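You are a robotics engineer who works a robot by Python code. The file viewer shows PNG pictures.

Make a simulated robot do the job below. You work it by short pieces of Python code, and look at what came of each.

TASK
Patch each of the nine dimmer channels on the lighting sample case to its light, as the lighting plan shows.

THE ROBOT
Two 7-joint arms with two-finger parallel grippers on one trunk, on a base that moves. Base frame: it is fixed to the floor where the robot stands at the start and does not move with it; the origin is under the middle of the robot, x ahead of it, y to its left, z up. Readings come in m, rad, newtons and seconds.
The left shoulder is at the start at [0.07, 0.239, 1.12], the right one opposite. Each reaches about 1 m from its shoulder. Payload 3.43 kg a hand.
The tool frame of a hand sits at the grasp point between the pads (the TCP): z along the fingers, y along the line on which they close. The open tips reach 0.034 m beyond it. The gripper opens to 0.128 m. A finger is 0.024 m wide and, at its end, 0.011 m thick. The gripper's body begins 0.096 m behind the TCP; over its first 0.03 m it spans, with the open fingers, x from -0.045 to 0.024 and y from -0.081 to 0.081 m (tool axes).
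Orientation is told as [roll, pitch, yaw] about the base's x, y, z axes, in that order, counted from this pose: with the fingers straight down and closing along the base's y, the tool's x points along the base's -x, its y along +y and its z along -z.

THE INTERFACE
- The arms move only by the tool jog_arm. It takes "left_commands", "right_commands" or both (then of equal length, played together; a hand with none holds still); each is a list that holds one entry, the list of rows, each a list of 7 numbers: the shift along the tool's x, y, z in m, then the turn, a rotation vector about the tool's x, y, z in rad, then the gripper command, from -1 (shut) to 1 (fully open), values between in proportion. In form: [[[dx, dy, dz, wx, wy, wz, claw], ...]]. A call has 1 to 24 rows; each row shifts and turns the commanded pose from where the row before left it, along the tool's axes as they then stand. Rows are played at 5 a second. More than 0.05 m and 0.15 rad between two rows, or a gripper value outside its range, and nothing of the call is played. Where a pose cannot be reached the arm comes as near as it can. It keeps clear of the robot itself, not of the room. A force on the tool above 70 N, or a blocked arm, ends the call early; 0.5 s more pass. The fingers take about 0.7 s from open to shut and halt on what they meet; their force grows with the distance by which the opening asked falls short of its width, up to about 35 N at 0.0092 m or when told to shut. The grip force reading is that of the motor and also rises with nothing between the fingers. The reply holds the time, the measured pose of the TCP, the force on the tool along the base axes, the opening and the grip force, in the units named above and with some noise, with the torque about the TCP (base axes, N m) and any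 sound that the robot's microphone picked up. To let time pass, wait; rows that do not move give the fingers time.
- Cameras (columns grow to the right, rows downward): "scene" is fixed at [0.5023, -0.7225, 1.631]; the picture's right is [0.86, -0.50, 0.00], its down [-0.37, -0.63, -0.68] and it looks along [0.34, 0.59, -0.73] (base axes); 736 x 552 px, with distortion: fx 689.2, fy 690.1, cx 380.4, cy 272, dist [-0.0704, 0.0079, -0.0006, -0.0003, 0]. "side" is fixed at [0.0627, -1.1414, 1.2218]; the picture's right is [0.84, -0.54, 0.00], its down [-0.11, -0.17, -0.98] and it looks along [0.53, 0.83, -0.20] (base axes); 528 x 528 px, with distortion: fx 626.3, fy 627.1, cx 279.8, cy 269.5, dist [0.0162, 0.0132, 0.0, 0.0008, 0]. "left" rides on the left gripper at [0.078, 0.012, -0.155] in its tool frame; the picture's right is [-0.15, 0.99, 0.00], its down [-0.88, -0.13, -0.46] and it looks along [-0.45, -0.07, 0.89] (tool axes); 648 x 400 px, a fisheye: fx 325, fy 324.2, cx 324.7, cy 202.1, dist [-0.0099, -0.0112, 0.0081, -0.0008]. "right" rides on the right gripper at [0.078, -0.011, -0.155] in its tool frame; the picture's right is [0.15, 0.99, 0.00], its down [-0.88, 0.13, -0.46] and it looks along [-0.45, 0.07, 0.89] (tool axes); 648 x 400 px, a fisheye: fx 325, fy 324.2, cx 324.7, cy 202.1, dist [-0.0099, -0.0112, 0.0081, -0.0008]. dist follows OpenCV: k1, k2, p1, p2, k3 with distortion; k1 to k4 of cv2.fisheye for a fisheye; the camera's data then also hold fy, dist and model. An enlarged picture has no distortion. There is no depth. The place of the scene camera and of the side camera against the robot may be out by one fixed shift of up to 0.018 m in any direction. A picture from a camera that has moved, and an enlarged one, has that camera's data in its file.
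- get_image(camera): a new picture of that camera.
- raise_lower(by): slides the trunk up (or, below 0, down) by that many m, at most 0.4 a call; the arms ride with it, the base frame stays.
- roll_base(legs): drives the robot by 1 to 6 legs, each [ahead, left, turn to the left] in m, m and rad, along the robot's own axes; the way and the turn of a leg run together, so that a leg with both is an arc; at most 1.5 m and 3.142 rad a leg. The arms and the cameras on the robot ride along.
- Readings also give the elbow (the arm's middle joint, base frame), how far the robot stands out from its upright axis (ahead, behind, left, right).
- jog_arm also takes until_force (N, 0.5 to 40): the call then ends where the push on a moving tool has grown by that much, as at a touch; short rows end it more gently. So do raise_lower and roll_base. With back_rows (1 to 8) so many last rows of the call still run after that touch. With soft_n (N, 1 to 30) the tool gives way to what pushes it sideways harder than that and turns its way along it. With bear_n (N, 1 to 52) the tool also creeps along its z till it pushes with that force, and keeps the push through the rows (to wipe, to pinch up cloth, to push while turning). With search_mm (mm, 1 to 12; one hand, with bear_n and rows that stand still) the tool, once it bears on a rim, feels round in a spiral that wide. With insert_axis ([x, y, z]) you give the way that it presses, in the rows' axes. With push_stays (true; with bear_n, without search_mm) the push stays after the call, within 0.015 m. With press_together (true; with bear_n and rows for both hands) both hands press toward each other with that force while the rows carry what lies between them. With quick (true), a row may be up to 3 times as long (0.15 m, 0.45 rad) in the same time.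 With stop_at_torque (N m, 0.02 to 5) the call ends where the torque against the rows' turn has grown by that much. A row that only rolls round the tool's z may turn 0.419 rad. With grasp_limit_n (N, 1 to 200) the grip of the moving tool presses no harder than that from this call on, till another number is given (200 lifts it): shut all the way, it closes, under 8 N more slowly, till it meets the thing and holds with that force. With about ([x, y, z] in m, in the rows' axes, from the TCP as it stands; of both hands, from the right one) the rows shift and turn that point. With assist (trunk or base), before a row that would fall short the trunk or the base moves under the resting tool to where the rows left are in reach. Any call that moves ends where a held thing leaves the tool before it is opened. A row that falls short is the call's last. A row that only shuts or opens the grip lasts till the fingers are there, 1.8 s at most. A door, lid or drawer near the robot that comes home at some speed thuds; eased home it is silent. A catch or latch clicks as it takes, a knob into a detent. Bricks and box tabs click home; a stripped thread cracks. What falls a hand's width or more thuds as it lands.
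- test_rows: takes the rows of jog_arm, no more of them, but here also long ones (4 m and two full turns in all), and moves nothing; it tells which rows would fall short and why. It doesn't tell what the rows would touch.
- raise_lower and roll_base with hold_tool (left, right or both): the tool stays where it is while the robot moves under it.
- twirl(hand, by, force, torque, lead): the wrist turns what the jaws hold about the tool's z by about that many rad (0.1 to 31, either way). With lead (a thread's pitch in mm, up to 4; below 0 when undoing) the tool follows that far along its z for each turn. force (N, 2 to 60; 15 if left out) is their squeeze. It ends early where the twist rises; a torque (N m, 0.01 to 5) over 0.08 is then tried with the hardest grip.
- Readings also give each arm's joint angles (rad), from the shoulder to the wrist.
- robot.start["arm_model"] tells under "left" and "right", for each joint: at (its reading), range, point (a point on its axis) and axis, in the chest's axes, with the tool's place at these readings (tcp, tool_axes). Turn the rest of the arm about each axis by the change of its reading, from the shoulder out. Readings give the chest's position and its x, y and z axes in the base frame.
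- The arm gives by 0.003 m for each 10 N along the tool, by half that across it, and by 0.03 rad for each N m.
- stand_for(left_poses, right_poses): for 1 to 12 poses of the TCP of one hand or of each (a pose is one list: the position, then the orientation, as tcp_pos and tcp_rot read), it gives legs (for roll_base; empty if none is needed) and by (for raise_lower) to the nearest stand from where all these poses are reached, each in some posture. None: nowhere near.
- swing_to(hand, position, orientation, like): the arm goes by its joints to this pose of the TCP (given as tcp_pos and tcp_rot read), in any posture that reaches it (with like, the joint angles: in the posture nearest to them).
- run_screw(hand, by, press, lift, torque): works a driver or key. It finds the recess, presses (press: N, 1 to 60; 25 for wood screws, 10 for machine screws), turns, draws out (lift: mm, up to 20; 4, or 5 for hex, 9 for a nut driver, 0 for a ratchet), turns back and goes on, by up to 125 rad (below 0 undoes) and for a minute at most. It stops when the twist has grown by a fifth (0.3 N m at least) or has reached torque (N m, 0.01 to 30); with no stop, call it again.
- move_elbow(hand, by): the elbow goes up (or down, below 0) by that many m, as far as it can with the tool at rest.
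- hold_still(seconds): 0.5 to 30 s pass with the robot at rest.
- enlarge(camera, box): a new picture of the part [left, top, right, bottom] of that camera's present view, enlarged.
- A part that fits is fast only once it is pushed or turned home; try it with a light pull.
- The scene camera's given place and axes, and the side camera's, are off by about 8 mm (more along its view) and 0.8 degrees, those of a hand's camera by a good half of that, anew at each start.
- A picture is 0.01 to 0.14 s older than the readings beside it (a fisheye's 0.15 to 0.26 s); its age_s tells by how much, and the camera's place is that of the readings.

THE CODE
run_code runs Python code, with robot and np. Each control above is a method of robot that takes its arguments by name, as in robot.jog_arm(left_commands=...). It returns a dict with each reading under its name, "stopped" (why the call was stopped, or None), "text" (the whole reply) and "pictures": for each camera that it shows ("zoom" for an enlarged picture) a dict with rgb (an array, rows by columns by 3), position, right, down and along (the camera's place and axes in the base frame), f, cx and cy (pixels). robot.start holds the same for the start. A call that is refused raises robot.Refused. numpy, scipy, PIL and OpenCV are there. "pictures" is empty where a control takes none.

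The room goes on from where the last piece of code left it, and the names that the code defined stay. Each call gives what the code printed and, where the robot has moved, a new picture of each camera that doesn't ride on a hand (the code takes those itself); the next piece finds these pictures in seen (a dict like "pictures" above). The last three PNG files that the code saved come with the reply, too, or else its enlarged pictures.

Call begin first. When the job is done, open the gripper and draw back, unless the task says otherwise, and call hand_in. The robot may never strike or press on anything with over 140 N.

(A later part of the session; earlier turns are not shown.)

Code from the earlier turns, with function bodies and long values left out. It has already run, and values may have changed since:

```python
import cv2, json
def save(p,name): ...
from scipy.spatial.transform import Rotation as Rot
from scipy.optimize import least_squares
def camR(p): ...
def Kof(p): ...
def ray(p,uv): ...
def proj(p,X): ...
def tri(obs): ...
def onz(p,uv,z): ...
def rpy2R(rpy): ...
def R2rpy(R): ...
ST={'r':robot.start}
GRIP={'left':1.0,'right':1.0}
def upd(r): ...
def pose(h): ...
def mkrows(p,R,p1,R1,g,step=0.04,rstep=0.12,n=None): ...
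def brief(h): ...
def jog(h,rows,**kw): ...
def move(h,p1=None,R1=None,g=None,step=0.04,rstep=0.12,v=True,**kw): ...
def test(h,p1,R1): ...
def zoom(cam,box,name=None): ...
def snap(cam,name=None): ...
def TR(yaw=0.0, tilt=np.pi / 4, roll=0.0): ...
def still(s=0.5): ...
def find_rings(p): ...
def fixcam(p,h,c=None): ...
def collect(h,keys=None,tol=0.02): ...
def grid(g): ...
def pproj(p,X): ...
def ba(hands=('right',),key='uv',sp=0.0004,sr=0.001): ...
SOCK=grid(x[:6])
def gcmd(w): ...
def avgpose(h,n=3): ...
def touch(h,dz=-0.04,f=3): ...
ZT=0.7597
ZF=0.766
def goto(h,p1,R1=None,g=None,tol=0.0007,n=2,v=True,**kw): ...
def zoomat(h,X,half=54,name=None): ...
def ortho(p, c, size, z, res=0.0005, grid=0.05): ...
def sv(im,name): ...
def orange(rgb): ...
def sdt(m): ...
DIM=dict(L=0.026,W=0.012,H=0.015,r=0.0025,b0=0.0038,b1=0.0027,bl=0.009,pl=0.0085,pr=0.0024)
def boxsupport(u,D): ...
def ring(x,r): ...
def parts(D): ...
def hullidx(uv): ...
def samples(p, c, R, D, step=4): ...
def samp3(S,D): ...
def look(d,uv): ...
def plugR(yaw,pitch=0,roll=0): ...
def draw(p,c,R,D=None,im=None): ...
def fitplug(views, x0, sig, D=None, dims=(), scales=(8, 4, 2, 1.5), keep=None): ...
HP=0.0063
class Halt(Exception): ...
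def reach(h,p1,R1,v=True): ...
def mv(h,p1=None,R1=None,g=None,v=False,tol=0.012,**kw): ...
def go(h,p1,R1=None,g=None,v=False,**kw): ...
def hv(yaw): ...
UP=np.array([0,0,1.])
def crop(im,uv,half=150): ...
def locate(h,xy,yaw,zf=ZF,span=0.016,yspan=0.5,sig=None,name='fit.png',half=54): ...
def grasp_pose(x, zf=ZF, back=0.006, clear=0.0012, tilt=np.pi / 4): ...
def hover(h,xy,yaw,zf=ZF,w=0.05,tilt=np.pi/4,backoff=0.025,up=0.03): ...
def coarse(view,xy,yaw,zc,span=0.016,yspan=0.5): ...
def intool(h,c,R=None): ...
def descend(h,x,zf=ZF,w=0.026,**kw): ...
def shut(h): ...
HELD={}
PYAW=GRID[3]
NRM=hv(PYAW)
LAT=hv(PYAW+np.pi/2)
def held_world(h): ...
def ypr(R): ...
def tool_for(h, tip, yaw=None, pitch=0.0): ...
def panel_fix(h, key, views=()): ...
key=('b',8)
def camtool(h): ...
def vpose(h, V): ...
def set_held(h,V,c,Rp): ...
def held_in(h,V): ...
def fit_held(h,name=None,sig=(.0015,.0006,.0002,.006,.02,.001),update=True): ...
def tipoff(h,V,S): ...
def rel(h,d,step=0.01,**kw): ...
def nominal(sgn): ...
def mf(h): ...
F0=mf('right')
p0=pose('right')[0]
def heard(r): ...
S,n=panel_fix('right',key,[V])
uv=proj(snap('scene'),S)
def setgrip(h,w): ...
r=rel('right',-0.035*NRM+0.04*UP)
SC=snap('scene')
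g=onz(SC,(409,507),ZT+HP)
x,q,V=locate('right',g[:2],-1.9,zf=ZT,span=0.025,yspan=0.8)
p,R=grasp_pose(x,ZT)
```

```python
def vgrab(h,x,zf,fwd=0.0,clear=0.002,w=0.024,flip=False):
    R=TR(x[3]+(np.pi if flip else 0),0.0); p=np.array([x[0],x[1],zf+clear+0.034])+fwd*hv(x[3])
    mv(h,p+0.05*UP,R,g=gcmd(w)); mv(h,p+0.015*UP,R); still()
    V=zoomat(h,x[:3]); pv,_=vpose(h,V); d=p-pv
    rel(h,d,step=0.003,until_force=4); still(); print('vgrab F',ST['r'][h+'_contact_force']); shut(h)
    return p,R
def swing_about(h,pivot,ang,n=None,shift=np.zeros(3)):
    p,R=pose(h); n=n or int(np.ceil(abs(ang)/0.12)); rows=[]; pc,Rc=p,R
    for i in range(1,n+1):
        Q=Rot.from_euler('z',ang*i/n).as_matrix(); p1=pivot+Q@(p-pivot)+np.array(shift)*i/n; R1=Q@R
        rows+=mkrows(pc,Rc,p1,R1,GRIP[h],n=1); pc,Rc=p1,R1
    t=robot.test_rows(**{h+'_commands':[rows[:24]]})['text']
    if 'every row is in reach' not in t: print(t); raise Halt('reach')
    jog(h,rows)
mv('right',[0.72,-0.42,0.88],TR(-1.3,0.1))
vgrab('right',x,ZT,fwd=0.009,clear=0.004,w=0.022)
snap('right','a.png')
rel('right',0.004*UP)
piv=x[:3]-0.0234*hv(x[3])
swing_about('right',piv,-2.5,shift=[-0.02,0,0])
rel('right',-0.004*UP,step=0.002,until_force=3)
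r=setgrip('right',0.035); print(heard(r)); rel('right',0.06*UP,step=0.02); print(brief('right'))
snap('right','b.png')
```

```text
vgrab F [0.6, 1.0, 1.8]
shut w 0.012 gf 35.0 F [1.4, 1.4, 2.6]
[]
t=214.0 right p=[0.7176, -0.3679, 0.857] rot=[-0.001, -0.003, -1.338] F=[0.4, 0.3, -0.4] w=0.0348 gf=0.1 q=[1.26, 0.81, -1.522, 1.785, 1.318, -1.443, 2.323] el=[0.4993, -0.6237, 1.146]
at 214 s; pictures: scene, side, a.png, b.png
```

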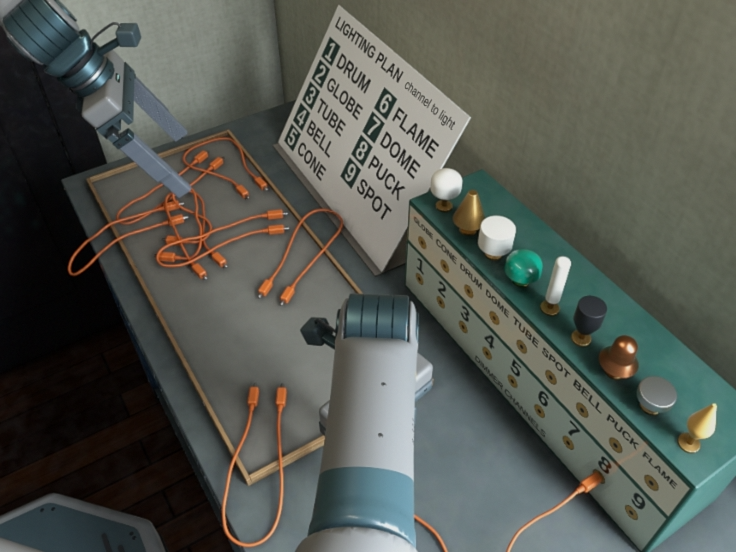

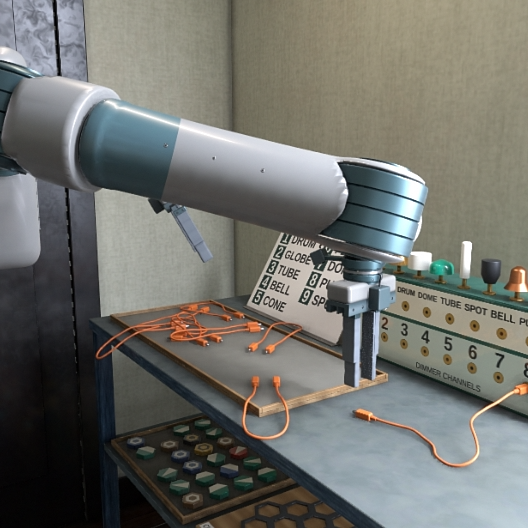

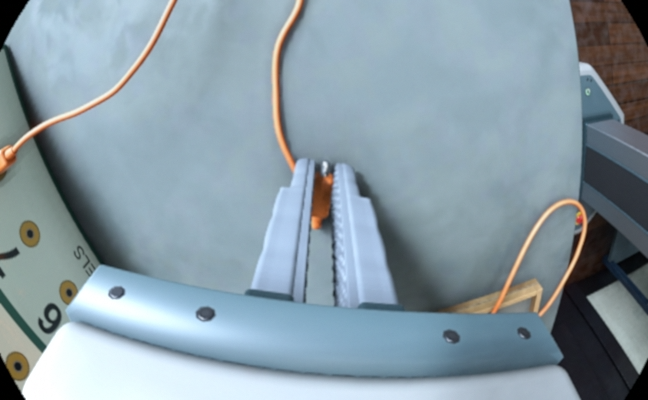

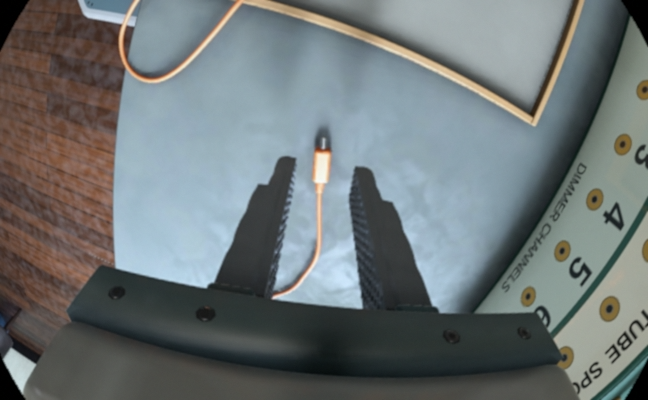

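```python
def sweep(h,p1,y0,y1,t0,t1,g=None):
    # turn through the yaw range as given (may be over pi)
    p,R=pose(h); n=int(np.ceil(abs(y1-y0)/1.3)) or 1
    for i in range(1,n+1):
        s=i/n; mv(h,p+(np.array(p1)-p)*s,TR(y0+(y1-y0)*s,t0+(t1-t0)*s),g=g,rstep=0.145)
rel('right',0.04*UP,step=0.03)
sweep('right',[0.70,-0.42,0.90],-4.475,-0.6,0,0)
mv('right',[0.72,-0.42,0.90],TR(0.3))
mv('right',[0.72,-0.43,0.89],TR(1.1))
hover('right',[0.72,-0.377],1.8,ZT)
x,q,V=locate('right',[0.72,-0.377],1.8,zf=ZT); print(brief('right'))
```

```text
right hand would fall short: row 5, 6 (row 5: joint 3, 7 at its end (1 is at the shoulder); short by 0.004 m and 0.14 rad; another posture of the arm reaches the last pose; with assist the robot looks for a place from which the rows are in reach)
Traceback (most recent call last):
  File "code38", line 10, in <module>
    mv('right',[0.72,-0.43,0.89],TR(1.1))
    ~~^^^^^^^^^^^^^^^^^^^^^^^^^^^^^^^^^^^
  File "code19", line 15, in mv
    if not reach(h,p1,R1): raise Halt('out of reach')
                           ^^^^^^^^^^^^^^^^^^^^^^^^^^
Halt: out of reach
at 225 s; pictures: scene, side
```

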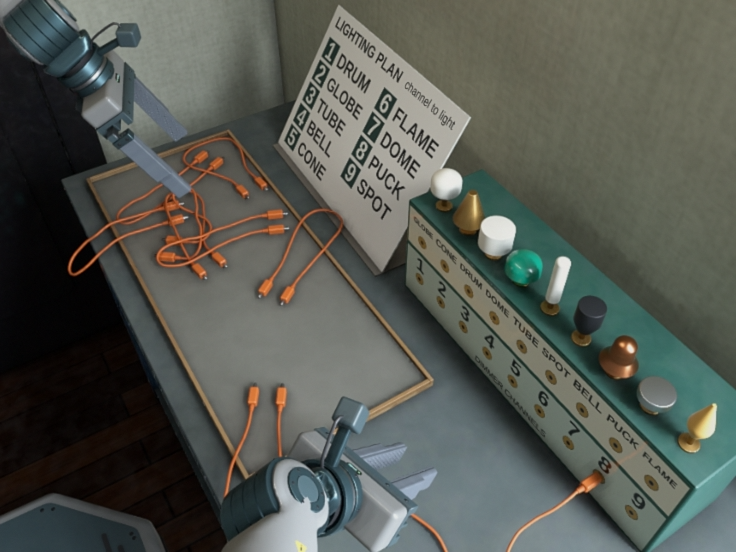

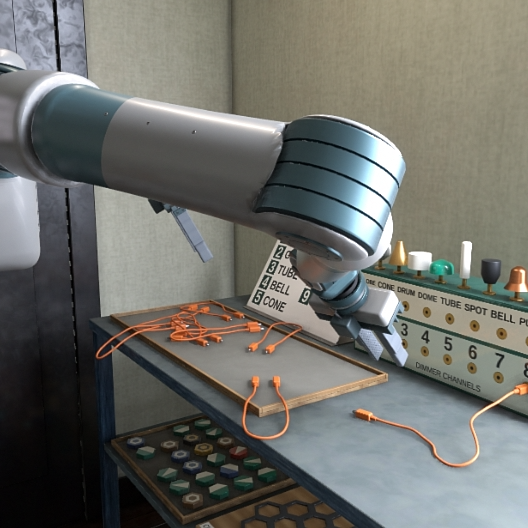

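```python
def trunk(by):
    r=upd(robot.raise_lower(by=by)); print(r['stopped'],r['chest position'])
trunk(0.12)
mv('right',[0.72,-0.42,0.90],TR(0.3)); print(brief('right'))
def path_ok(h,poses,v=True):
    p,R=pose(h); rows=[]
    n=max(1,24//len(poses))
    for p1,R1 in poses:
        rows+=mkrows(p,R,np.array(p1,float),R1,GRIP[h],n=n); p,R=np.array(p1,float),R1
    t=robot.test_rows(**{h+'_commands':[rows]})['text']
    if v: print(t)
    return 'every row is in reach' in t
path_ok('right',[([0.72,-0.43,0.89],TR(1.1)),([0.72,-0.43,0.84],TR(1.8)),([0.72,-0.43,0.89],TR(1.0)),([0.90,-0.52,0.925],TR(0))])
```

```text
None [0.1323, -0.1006, 1.3591]
t=227.7 right p=[0.7202, -0.4223, 0.8997] rot=[-0.005, 0.786, -2.845] F=[0.3, 0.0, 0.1] w=0.0348 gf=0.2 q=[1.014, 1.105, -1.733, 1.977, 0.143, -0.651, -1.805] el=[0.3845, -0.7083, 1.2384]
every row is in reach
at 228 s; pictures: scene, side
```

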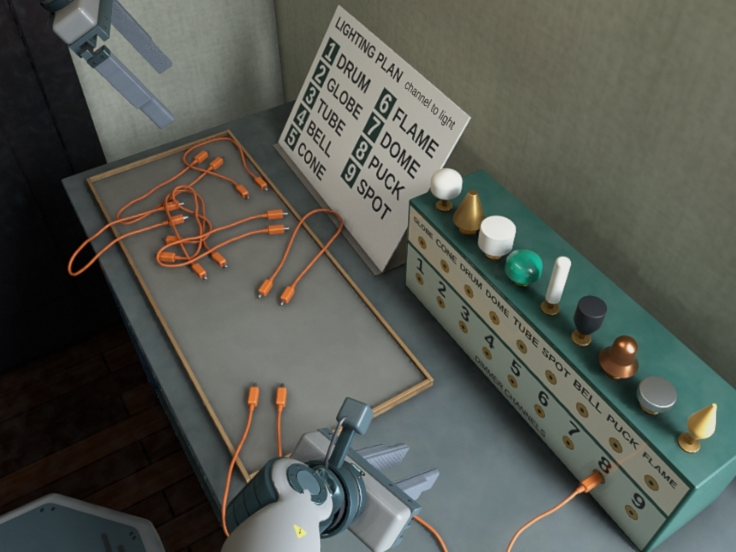

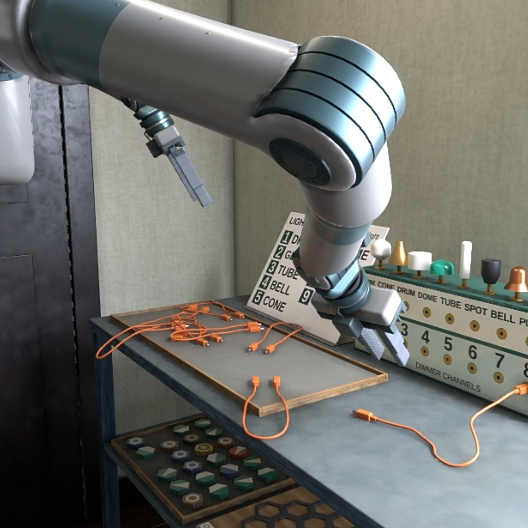

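```python
mv('right',[0.72,-0.43,0.89],TR(1.1))
hover('right',[0.72,-0.377],1.8,ZT)
x,q,V=locate('right',[0.72,-0.377],1.8,zf=ZT); print(brief('right'))
```

```text
locate [ 0.7204 -0.3764  0.766   1.8681 -0.     -0.0256] q 1.0 coarse 0.99
t=233.0 right p=[0.7303, -0.4241, 0.8241] rot=[-0.001, 0.786, -1.339] F=[-0.3, 0.3, 0.6] w=0.0498 gf=0.0 q=[1.222, 0.693, -2.155, 0.895, -0.316, 1.091, -2.236] el=[0.5192, -0.5932, 1.2252]
at 233 s; pictures: scene, side, fit.png
```

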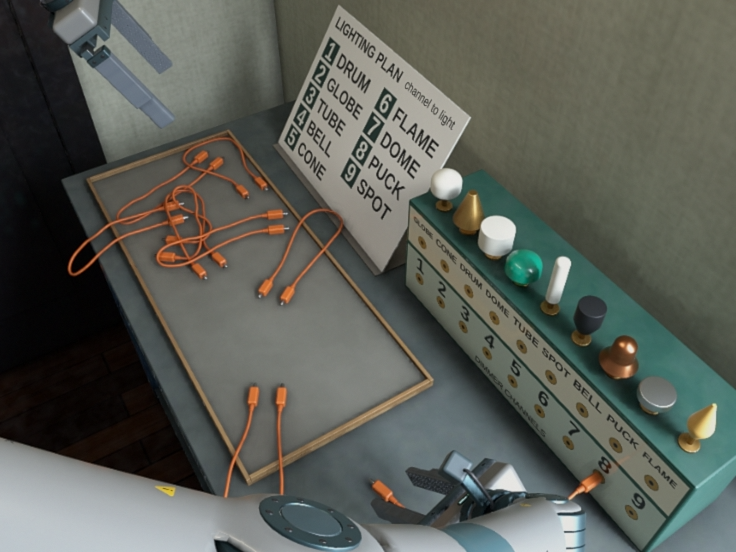

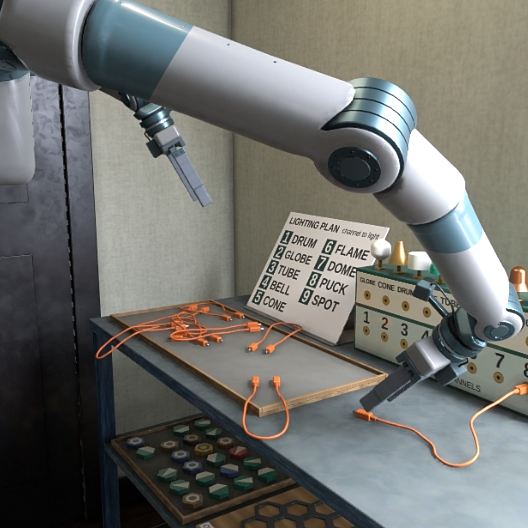

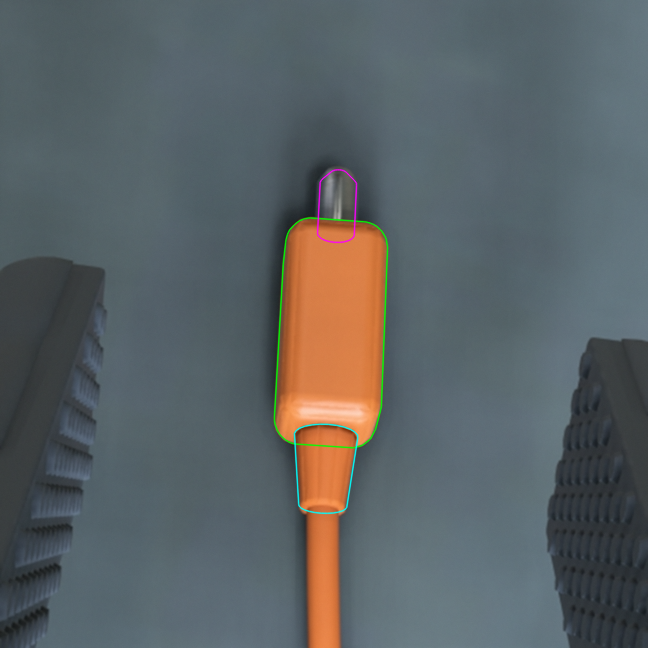

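```python
def rel6(h,V,p1,R1,step=0.01,**kw):
    pv,Rv=vpose(h,V); return jog(h,mkrows(pv,Rv,np.array(p1),R1,GRIP[h],step),**kw)
def pick(h,x,zf,w=0.026,name='pick.png',sig=None,**kw):
    p,R=grasp_pose(x,zf,**kw)
    mv(h,p+0.014*UP-0.004*hv(x[3]),R,g=gcmd(w),step=0.02); still()
    x1,q,V=locate(h,x[:2],x[3],zf,span=0.004,yspan=0.08,name=None,sig=sig)
    if q<0.55: sv(V['im'],name); raise Halt('poor fit')
    p,R=grasp_pose(x1,zf,**kw)
    r=rel6(h,V,p,R,step=0.003,until_force=4); still()
    x2,q,V=locate(h,x1[:2],x1[3],zf,span=0.004,yspan=0.08,name=None,sig=sig)
    set_held(h,V,x2[:3],plugR(*x2[3:])); print('in tool',HELD[h][0],'F',ST['r'][h+'_contact_force'])
    c,Rp=HELD[h]; a=Rp[:,0].copy(); a[1]=0; a/=np.linalg.norm(a); yv=np.array([0,-1.,0])
    HELD[h]=(c,np.c_[a,yv,np.cross(a,yv)])
    shut(h); V2,q=fit_held_any(h)
    sv(np.hstack([V['im'][74:574,124:524],V2['im'][74:574,124:524]]),name)
    wd=ST['r'][h+'_gripper_width']
    if not 0.0105<wd<0.0132: raise Halt('odd width')
def fit_held_any(h,sig=(.0015,.001,.0002,.006,.012,.001),update=True):
    # fit in a frame whose x is the pin's heading
    c,Rp=held_world(h); V=zoomat(h,c+Rp[:,0]*0.005); c,Rp=held_in(h,V)
    Q=Rot.from_euler('z',-ypr(Rp)[0]).as_matrix(); W=dict(V)
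    for k in('position','right','down','along'): W[k]=Q@V[k]
    keep=lambda P:(P[:,0]>DIM['L']/2-0.0022)|(P[:,0]<-DIM['L']/2-0.0002)
    x0=np.r_[Q@c,ypr(Q@Rp)]
    x,q,(c2,R2,D)=fitplug([W],x0,sig,scales=(5,2,1.5),keep=keep)
    c2=Q.T@c2;R2=Q.T@R2
    print('held shift',((x-x0)[:3]*1000).round(1),'mm',(x-x0)[3:].round(3),'q',round(q,2))
    if update: set_held(h,V,c2,R2)
    V['im']=draw(V,c2,R2); return V,q
ZB={'right':0.0,'left':0.0}
def align(h,key,name='al.png',gap=0.004):
    p,R=tool_for(h,SOCK[key]-0.014*NRM); mv(h,p,R,step=0.02); still(0.7)
    H0=HELD[h]
    for i in range(3):
        HELD[h]=H0; V,q=fit_held_any(h,sig=(.0015,.001,.0002,.006,.006,.001)); S,n=panel_fix(h,key,[V]); o=tipoff(h,V,S)-[0,0,ZB[h]]; print('tip',(o*1000).round(1))
        if abs(o[0]+gap)<0.002 and np.hypot(o[1],o[2])<0.0007: break
        if i<2: rel(h,(-gap-o[0])*NRM-o[1]*LAT-o[2]*UP); still(0.7)
    sv(V['im'][0:500,124:524],name)
    return o
pick('right',x,ZT)
rel('right',0.05*UP,step=0.02)
mv('right',[0.76,-0.45,0.90],TR(0.9),rstep=0.1)
key=('t',8)
p,R=tool_for('right',SOCK[key]-0.07*NRM+0.01*UP); mv('right',p,R,step=0.025,rstep=0.1)
o=align('right',key); print(brief('right'))
```

```text
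locate [ 0.7192 -0.3774  0.766   1.8686  0.0003 -0.0308] q 1.0 coarse 1.0
locate [ 0.7198 -0.3781  0.766   1.8663  0.0004 -0.0362] q 1.0 coarse 1.0
in tool [-0.0044  0.0004  0.0335] F [-0.8, -1.1, 1.2]
shut w 0.0119 gf 35.8 F [0.3, 0.4, 0.3]
held shift [ 0.6 -0.3 -0.1] mm [-0.005  0.003  0.   ] q 0.99
held shift [-0.1  0.1  0.1] mm [ 0.002 -0.001  0.   ] q 0.84
panel ['b6', 'b7', 't6', 't7', 't8', 't9'] shift mm [ 0.2 -1.2  0. ] rot [-0.0006 -0.0003  0.0008] rms 0.42
tip [-15.    1.3  -1.9]
held shift [ 0.  -0.1  0.1] mm [ 0.002 -0.     0.   ] q 0.7
panel ['b6', 'b7', 't6', 't7'] shift mm [ 0.7 -2.  -0.6] rot [-0.0001 -0.001   0.0004] rms 0.4
tip [-4.3 -0.1  0.7]
held shift [ 0.  -0.1  0. ] mm [0.002 0.    0.   ] q 0.7
panel ['b6', 'b7', 't6', 't7'] shift mm [ 0.8 -1.7 -0.6] rot [-0.0002 -0.0009  0.0004] rms 0.37
tip [-4.6 -0.6  0.6]
t=248.2 right p=[0.9054, -0.5238, 0.923] rot=[0.003, 0.793, -3.102] F=[-0.7, -0.3, -0.3] w=0.0119 gf=34.6 q=[1.478, 0.833, -2.232, 1.407, 0.361, -0.393, -1.499] el=[0.5056, -0.6373, 1.3136]
at 248 s; pictures: scene, side, pick.png, al.png
```

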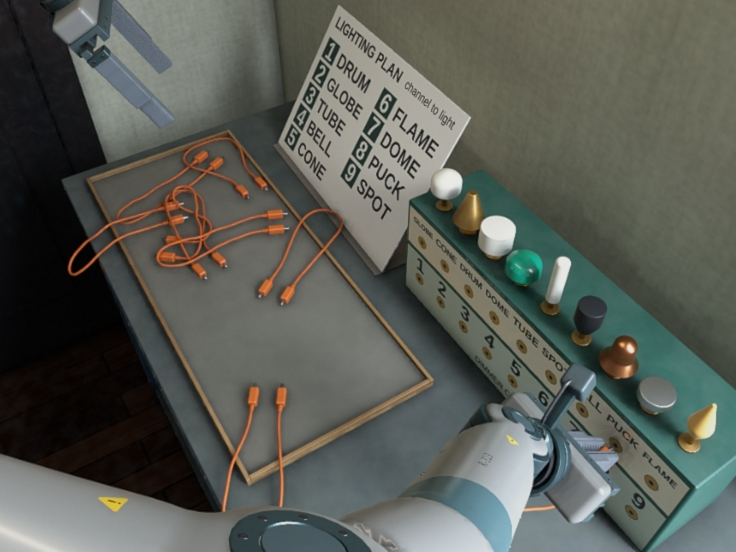

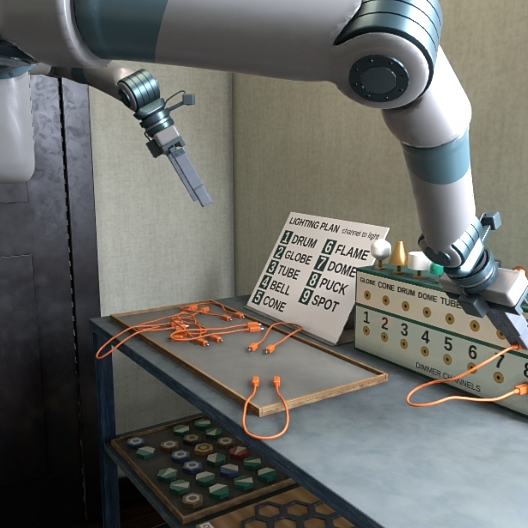

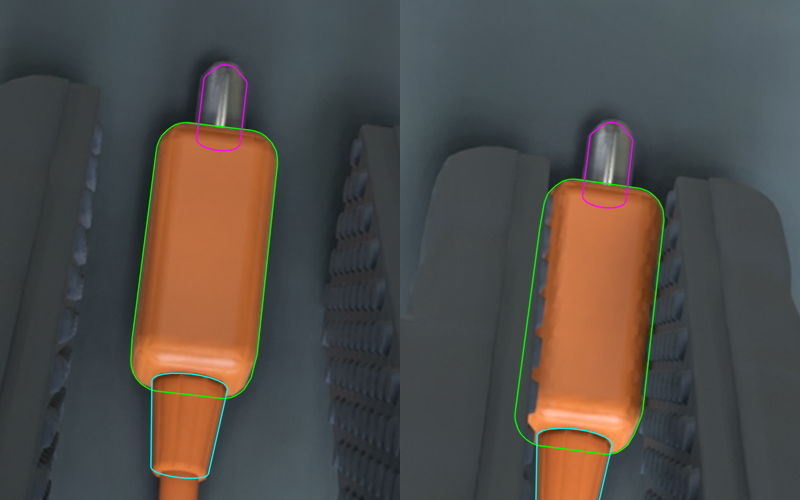

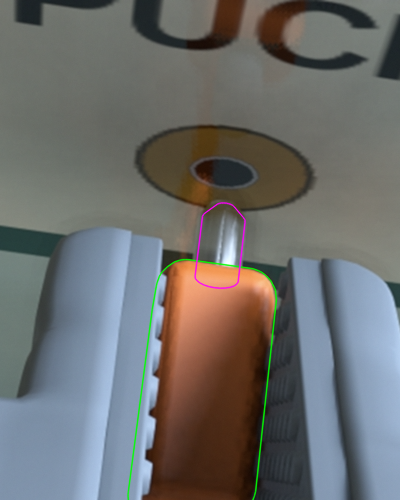

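```python
def find_hole(z,S,rad=0.004):
    res=0.0001; n=int((rad+0.0062)/res); g=np.arange(-n,n+1)*res
    P=S[None,None]-g[None,:,None]*LAT-g[:,None,None]*UP
    uv=pproj(z,P.reshape(-1,3)).reshape(2*n+1,2*n+1,2).astype(np.float32)
    H,W=z['rgb'].shape[:2]; c=uv[n,n]
    if uv[...,0].min()<-15 or uv[...,0].max()>W+15 or uv[...,1].min()<-15 or uv[...,1].max()>H+15: return None
    im=cv2.remap(z['rgb'],uv[...,0],uv[...,1],cv2.INTER_LINEAR).astype(np.float32)
    L=np.log(im[...,0]+im[...,1]+20)
    t=np.arange(-55,56)*res; rr=np.hypot(*np.meshgrid(t,t)); T=np.clip((rr-0.0028)/0.0003+0.5,0,1).astype(np.float32)
    M=cv2.matchTemplate(L,T,cv2.TM_CCOEFF_NORMED); i,j=np.unravel_index(M.argmax(),M.shape)
    if M[i,j]<0.75 or min(i,j)==0 or max(i,j)==M.shape[0]-1: return None
    return uv[i+55,j+55].astype(float),float(M[i,j])
DONE={('b',8)}
def panel_fix(h,key,views=(),v=True):
    p=fixcam(snap(h),h); obs=[]; row,c=key
    uv0=proj(p,SOCK[key]); vs=list(views)
    for du in(-85,85):
        u0=np.clip(uv0[0]+du-85,0,648-170); v0=np.clip(uv0[1]-(135 if row=='b' else 60),0,230)
        vs.append(fixcam(zoom(h,[u0,v0,u0+170,v0+170]),h))
    for z in vs:
        for k in SOCK:
            if k in DONE or abs(k[1]-c)>2: continue
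            if k==key and z is not vs[0]: continue
            f=find_hole(z,SOCK[k])
            if f: obs.append((z,k,f[0]))
    S0_=SOCK[key]
    def f(x,k): return S0_+x[:3]+Rot.from_rotvec(x[3:]).apply(SOCK[k]-S0_)
    def res(x): return np.concatenate([(pproj(z,f(x,k))[0]-uv)/(0.7 if k==key else 1.2) for z,k,uv in obs]+[x[:3]/0.001,x[3:]/0.002])
    s=least_squares(res,np.zeros(6),x_scale=0.001,loss='soft_l1')
    if v: print('panel',' '.join(sorted(set(k[0]+str(k[1]) for _,k,_ in obs))),'shift mm',(s.x[:3]*1000).round(1),'rms',round(float(np.std(s.fun)),2))
    return S0_+s.x[:3],len(obs)
def push(h,key,fmax=15.5):
    still(0.6); F0=mf(h); snapd=False; log=[]; tot=0
    for i in range(20):
        F=mf(h)-F0; fn=-F@NRM; fl=F@LAT; fz=F[2]
        d=0.002 if fn<8 else 0.0012
        lat=np.zeros(3)
        if tot>0.004:
            if abs(fl)>2: lat+=np.sign(fl)*0.0005*LAT
            if abs(fz)>2: lat+=np.sign(fz)*0.0005*UP
        r=rel(h,d*NRM+lat); tot+=d; hd=heard(r); r=still(0.5); hd+=heard(r); F=mf(h)-F0
        if any('snap' in s for s in hd): snapd=True
        log.append(f"{tot*1000:.0f}:({-F@NRM:.0f},{F@LAT:.0f},{F[2]:.0f})"+(str(hd) if hd else ''))
        if -F@NRM>(13.5 if snapd else fmax): break
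        if tot>0.03: break
    print(' '.join(log)); return snapd,F0
def release(h,key,F0,name='in.png',w=0.026):
    for i in range(8):
        F=mf(h)-F0; fn=-F@NRM
        if fn<1.0: break
        rel(h,-min(0.003,max(0.001,fn*0.0003))*NRM); still()
    print('eased',(mf(h)-F0).round(1))
    r=setgrip(h,w); hd=heard(r); r=rel(h,-0.03*NRM+0.035*UP); hd+=heard(r); still()
    DONE.add(key); print('released',hd,ST['r'][h+'_contact_force'])
    return check(h,key,name)
def check(h,key,name=None):
    c=SOCK[key]-(DIM['L']/2-0.0003)*NRM; V=zoomat(h,c); S,n=panel_fix(h,key,[V],v=False); c=c+S-SOCK[key]
    x,q,(c2,R2,D)=fitplug([V],np.r_[c,PYAW,0,0],[.002,.001,.0001,.02,.005,.1],scales=(5,2,1.5),keep=lambda P:P[:,0]<DIM['L']/2-0.003)
    gap=(S-c2)@NRM-DIM['L']/2; print(key,'gap mm',round(gap*1000,1),'lat',round((c2-S)@LAT*1000,1),x[3:].round(2),'q',round(q,2))
    if name: sv(draw(V,c2,R2)[74:574,124:524],name)
    return gap
V,q=fit_held_any('right',update=False); S,n=panel_fix('right',key,[V]); o=tipoff('right',V,S); print(o*1000)
rel('right',-o[1]*LAT-o[2]*UP)
ok,F0=push('right',key)
V,q=fit_held_any('right',update=False); S,n=panel_fix('right',key,[V]); print(tipoff('right',V,S)*1000)
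if ok: release('right',key,F0)
```

```text
held shift [-0.  0.  0.] mm [ 0.001 -0.     0.   ] q 0.7
panel b6 b7 b9 t6 t7 t8 t9 shift mm [ 0.9 -1.6 -0.8] rms 0.45
[-4.6815 -0.6816  0.7407]
2:(0,-0,-0) 4:(0,-0,-0) 6:(3,1,2) 8:(4,-0,2) 10:(6,0,2) 12:(8,1,4) 13:(9,1,3) 14:(11,1,2) 16:(8,-0,1)['heard: snap'] 18:(8,-1,1) 19:(10,0,1) 20:(12,0,1) 21:(15,-0,2)
held shift [-0. -0.  0.] mm [ 0.  0. -0.] q 0.68
panel b6 b7 t7 t9 shift mm [ 0.8 -1.  -0.1] rms 0.35
[ 9.2487 -0.1952 -0.1065]
eased [ 1.6 -0.4 -4.2]
released [] [0.1, 0.0, -0.3]
('t', 8) gap mm -0.6 lat -0.3 [ 0.02 -0.   -0.05] q 0.57
at 271 s; pictures: scene, side, in.png
```

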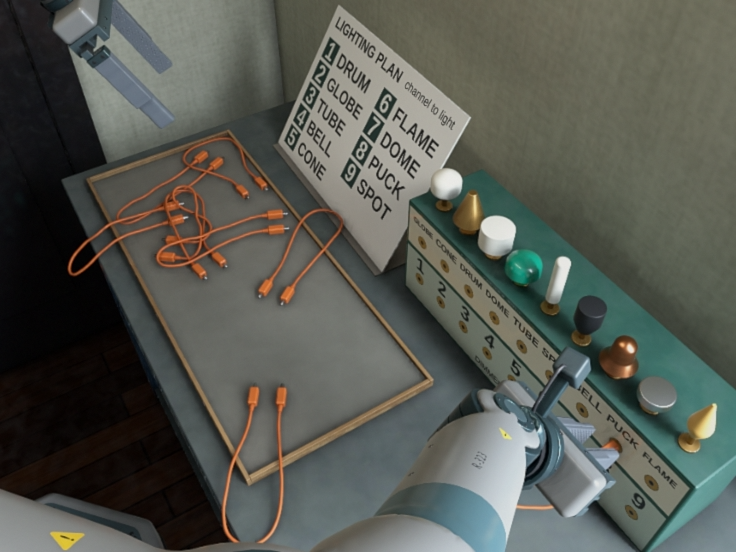

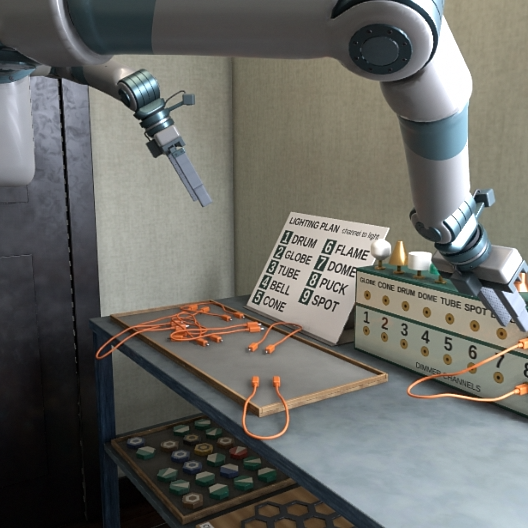

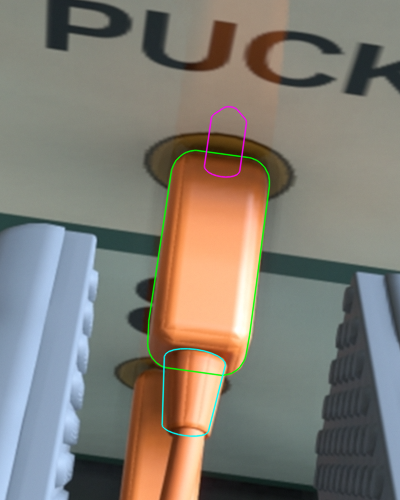

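```python
mv('right',[0.78,-0.50,1.0],TR(0.1),step=0.025); still()
snap('right','r.png')
mv('right',[0.68,-0.28,0.92],TR(0.8))
hover('right',[0.6314,-0.1656],1.02)
x,q,V=locate('right',[0.6314,-0.1656],1.02); print(brief('right'))
```

```text
locate [ 0.6325 -0.1644  0.7723  1.0258  0.0002  0.008 ] q 1.0 coarse 1.0
t=278.0 right p=[0.6077, -0.2064, 0.8304] rot=[-0.004, 0.784, -2.124] F=[-0.4, 0.3, -0.1] w=0.0496 gf=0.0 q=[1.105, 0.773, -2.103, 1.97, -0.115, -0.445, -1.888] el=[0.4854, -0.6181, 1.1992]
at 278 s; pictures: scene, side, r.png, fit.png
```

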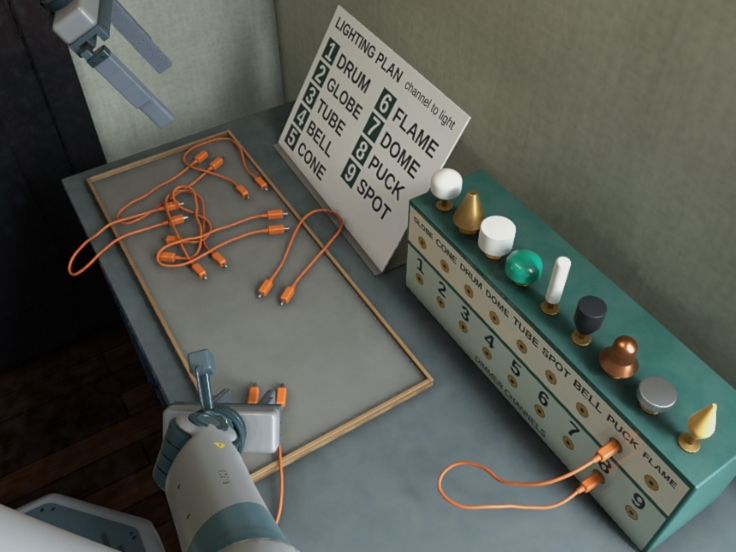

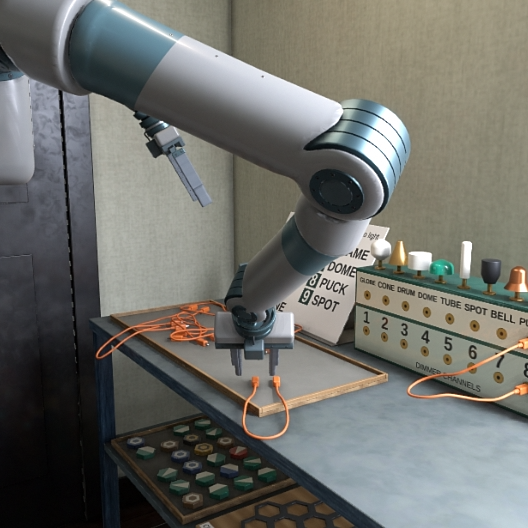

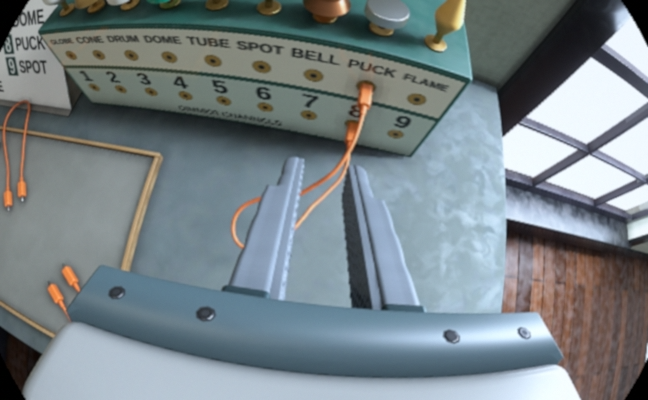

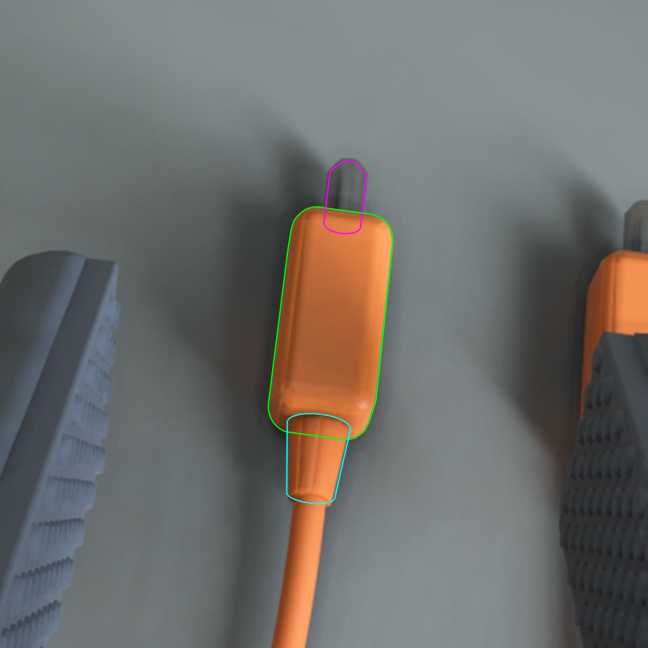

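```python
pick('right',x,ZF)
rel('right',0.08*UP,step=0.02)
mv('right',[0.68,-0.17,1.0],TR(0.8),step=0.025); 
zoom('side',[170,200,430,460],'a.png')
mv('right',[0.70,-0.17,1.2],TR(0.4),step=0.025); still(1.0)
zoom('side',[150,150,450,450],'b.png')
```

```text
locate [ 0.6325 -0.1641  0.7723  1.0261  0.0003  0.0156] q 1.0 coarse 1.0
locate [ 0.6316 -0.1656  0.7723  1.0213  0.      0.0057] q 1.0 coarse 1.0
in tool [-0.0028 -0.0007  0.0347] F [0.5, 0.3, 0.0]
shut w 0.012 gf 35.4 F [-0.2, 0.0, 0.7]
held shift [-0.2 -1.5 -0.1] mm [-0.     0.004  0.   ] q 1.0
at 291 s; pictures: scene, side, pick.png, a.png, b.png
```

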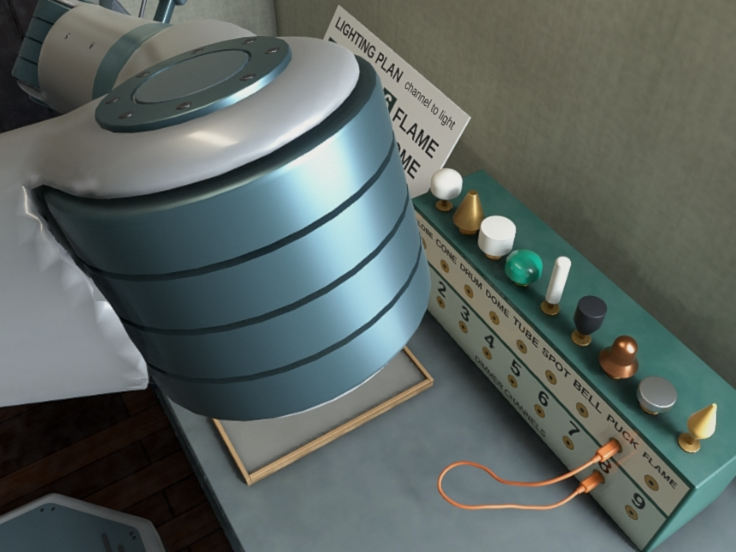

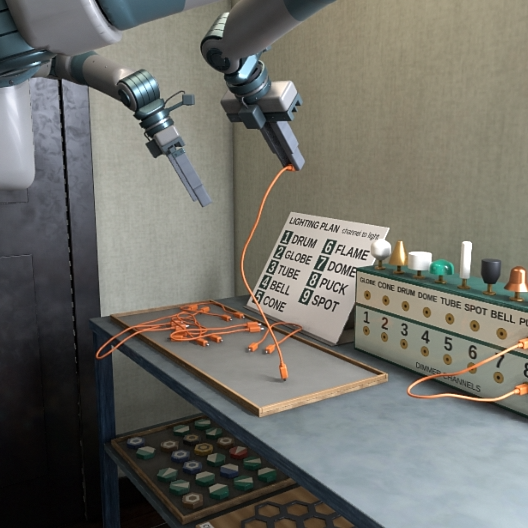

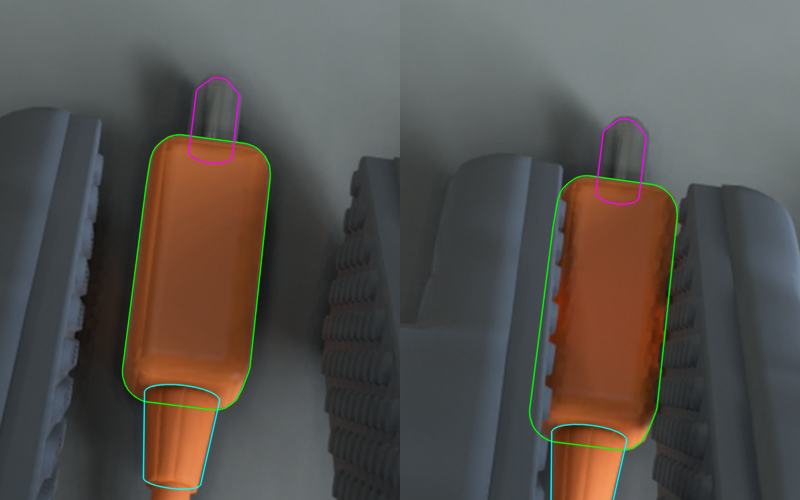

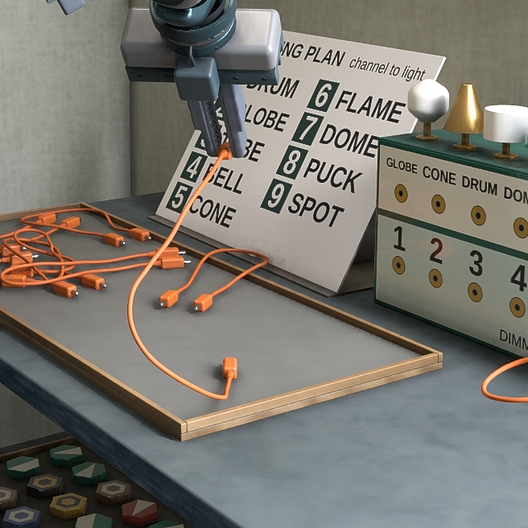

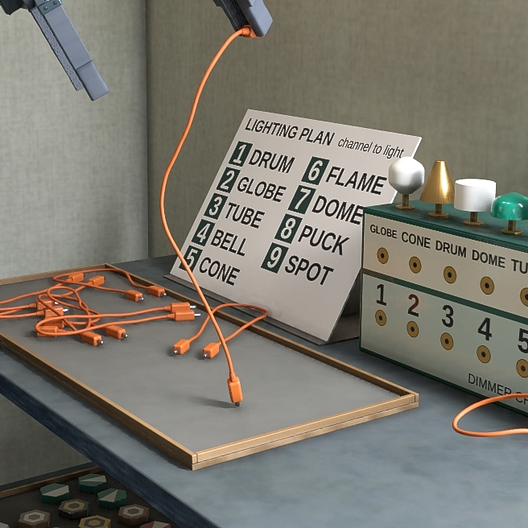

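```python
def lay(h,xy,dirv,yaw,zf=ZT,ztop=1.225,dmax=0.39,zend=0.89):
    xy=np.array(xy,float); dirv=np.array(dirv,float)
    mv(h,[xy[0],xy[1],ztop],TR(yaw),step=0.02); still(1.0)
    for d,z in[(0.03,1.19),(0.10,1.165),(0.21,1.095),(0.31,1.0),(dmax,zend)]:
        q=xy+d*dirv; mv(h,[q[0],q[1],z+zf-ZT],TR(yaw),step=0.02)
    still()
rel('right',0.025*UP)
lay('right',[0.68,-0.33],[0,-1],0.3)
print(brief('right'))
zoom('side',[260,260,528,528],'b.png')
```

```text
right hand would fall short: row 2 (row 2: joint 3, 7 at its end (1 is at the shoulder); short by 0.023 m and 0.017 rad; another posture of the arm reaches the last pose; with assist the robot looks for a place from which the rows are in reach)
Traceback (most recent call last):
  File "code45", line 9, in <module>
    lay('right',[0.68,-0.33],[0,-1],0.3)
    ~~~^^^^^^^^^^^^^^^^^^^^^^^^^^^^^^^^^
  File "code45", line 6, in lay
    q=xy+d*dirv; mv(h,[q[0],q[1],z+zf-ZT],TR(yaw),step=0.02)
                 ~~^^^^^^^^^^^^^^^^^^^^^^^^^^^^^^^^^^^^^^^^^
  File "code19", line 15, in mv
    if not reach(h,p1,R1): raise Halt('out of reach')
                           ^^^^^^^^^^^^^^^^^^^^^^^^^^
Halt: out of reach
at 303 s; pictures: scene, side
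```

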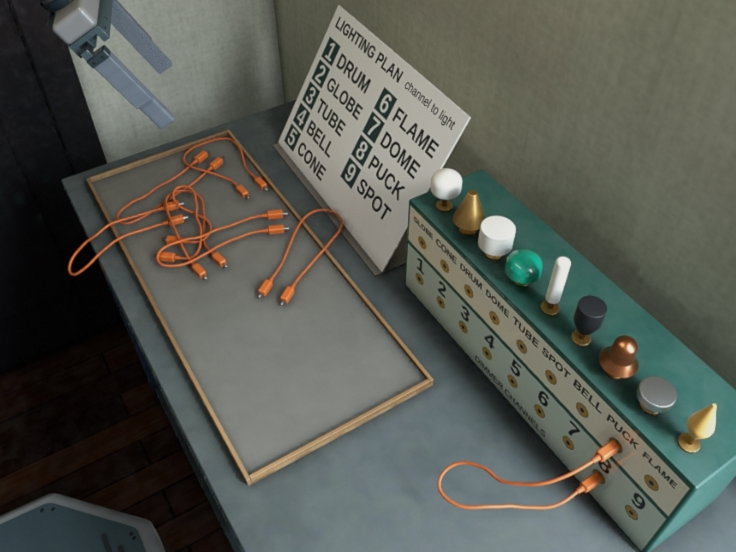

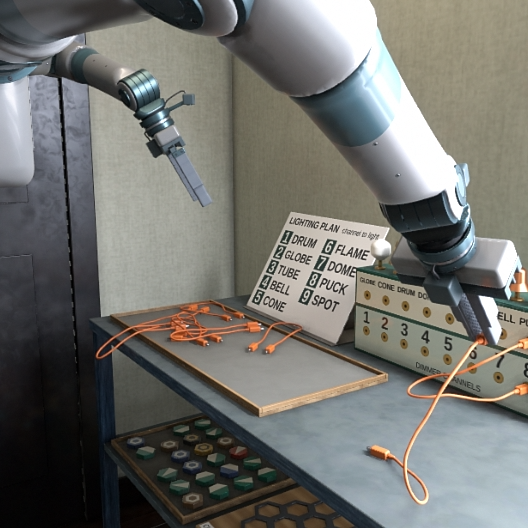

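```python
print(brief('right'))
D=snap('side'); print(onz(D,(380,452),ZT+HP), onz(D,(367,447),ZT+HP))
print('ref first plug',onz(D,(388,421),ZT+HP),'true (0.7377,-0.4175)')
zoom('side',[340,420,448,528],'b.png')
path_ok('right',[([0.74,-0.55,0.97],TR(0.0)),([0.84,-0.41,0.88],TR(0.03)),([0.90,-0.41,0.845],TR(0.03))])
```

```text
t=303.4 right p=[0.68, -0.6368, 0.9999] rot=[0.004, 0.781, -2.839] F=[0.2, -0.1, -0.4] w=0.012 gf=34.7 q=[1.728, 1.543, -2.279, 1.89, 1.122, -0.274, -2.824] el=[0.2365, -0.7685, 1.3428]
[ 0.6613 -0.4879  0.766 ] [ 0.6552 -0.4652  0.766 ]
ref first plug [ 0.7448 -0.4138  0.766 ] true (0.7377,-0.4175)
every row is in reach
at 303 s; pictures: scene, side, b.png
```

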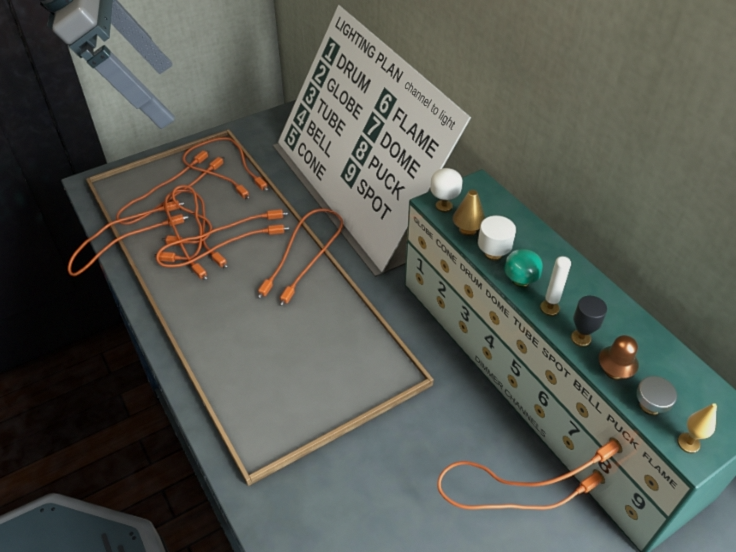

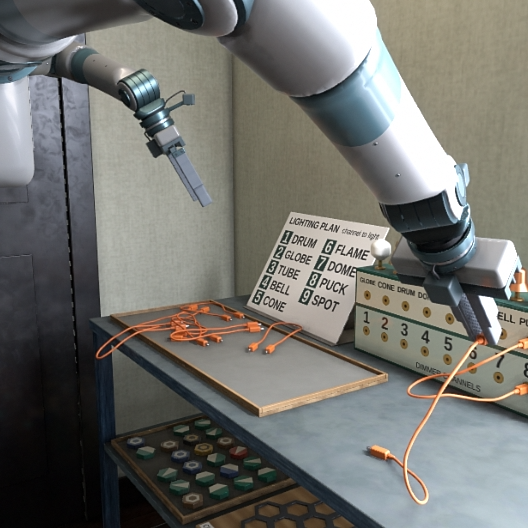

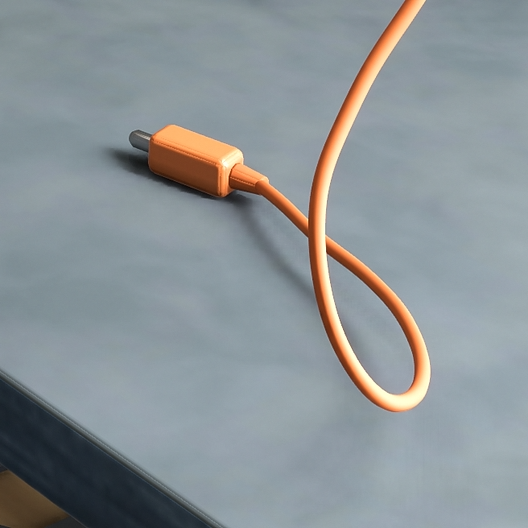

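```python
def push(h,key,fmax=16):
    still(0.6); F0=mf(h); snapd=False; log=[]; tot=0
    for i in range(22):
        F=mf(h)-F0; fn=-F@NRM; fl=F@LAT; fz=F[2]-0.15*max(fn,0)
        d=0.002 if fn<8 else 0.0012
        lat=np.zeros(3)
        if tot>0.004:
            if abs(fl)>2.5: lat+=np.sign(fl)*0.0005*LAT
            if abs(fz)>2.5: lat+=np.sign(fz)*0.0005*UP
        r=rel(h,d*NRM+lat); tot+=d; hd=heard(r); r=still(0.5); hd+=heard(r); F=mf(h)-F0
        if any('snap' in s for s in hd): snapd=True
        log.append(f"{tot*1000:.0f}:({-F@NRM:.0f},{F@LAT:.0f},{F[2]:.0f})"+(str(hd) if hd else ''))
        if -F@NRM>(13.5 if snapd else fmax): break
        if tot>0.03: break
    print(' '.join(log)); return snapd,F0
key=('b',6)
mv('right',[0.74,-0.55,0.97],TR(0.0),step=0.025)
mv('right',[0.83,-0.41,0.93],TR(0.03),step=0.025)
p,R=tool_for('right',SOCK[key]-0.04*NRM+0.035*UP); mv('right',p,R,step=0.02)
o=align('right',key); print(brief('right'))
snap('right','r.png')
```

```text
held shift [ 0.  -0.2 -0.1] mm [0.003 0.001 0.   ] q 0.71
panel b4 b5 b6 b7 t5 t6 t7 shift mm [ 0.2  0.4 -0.3] rms 0.35
tip [-18.   -2.2   0.1]
held shift [-0.1  0.  -0.1] mm [-0.002  0.001  0.   ] q 0.73
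panel b4 b5 b6 b7 t5 t6 t7 shift mm [ 0.6 -0.1 -0.5] rms 0.35
tip [-4.3  0.4 -0.1]
t=313.0 right p=[0.9011, -0.4091, 0.8422] rot=[-0.005, 0.784, -3.111] F=[-0.2, -0.3, -0.7] w=0.012 gf=35.2 q=[1.19, 0.682, -1.925, 1.361, 0.29, -0.595, -1.553] el=[0.5223, -0.5839, 1.215]
at 313 s; pictures: scene, side, al.png, r.png
```

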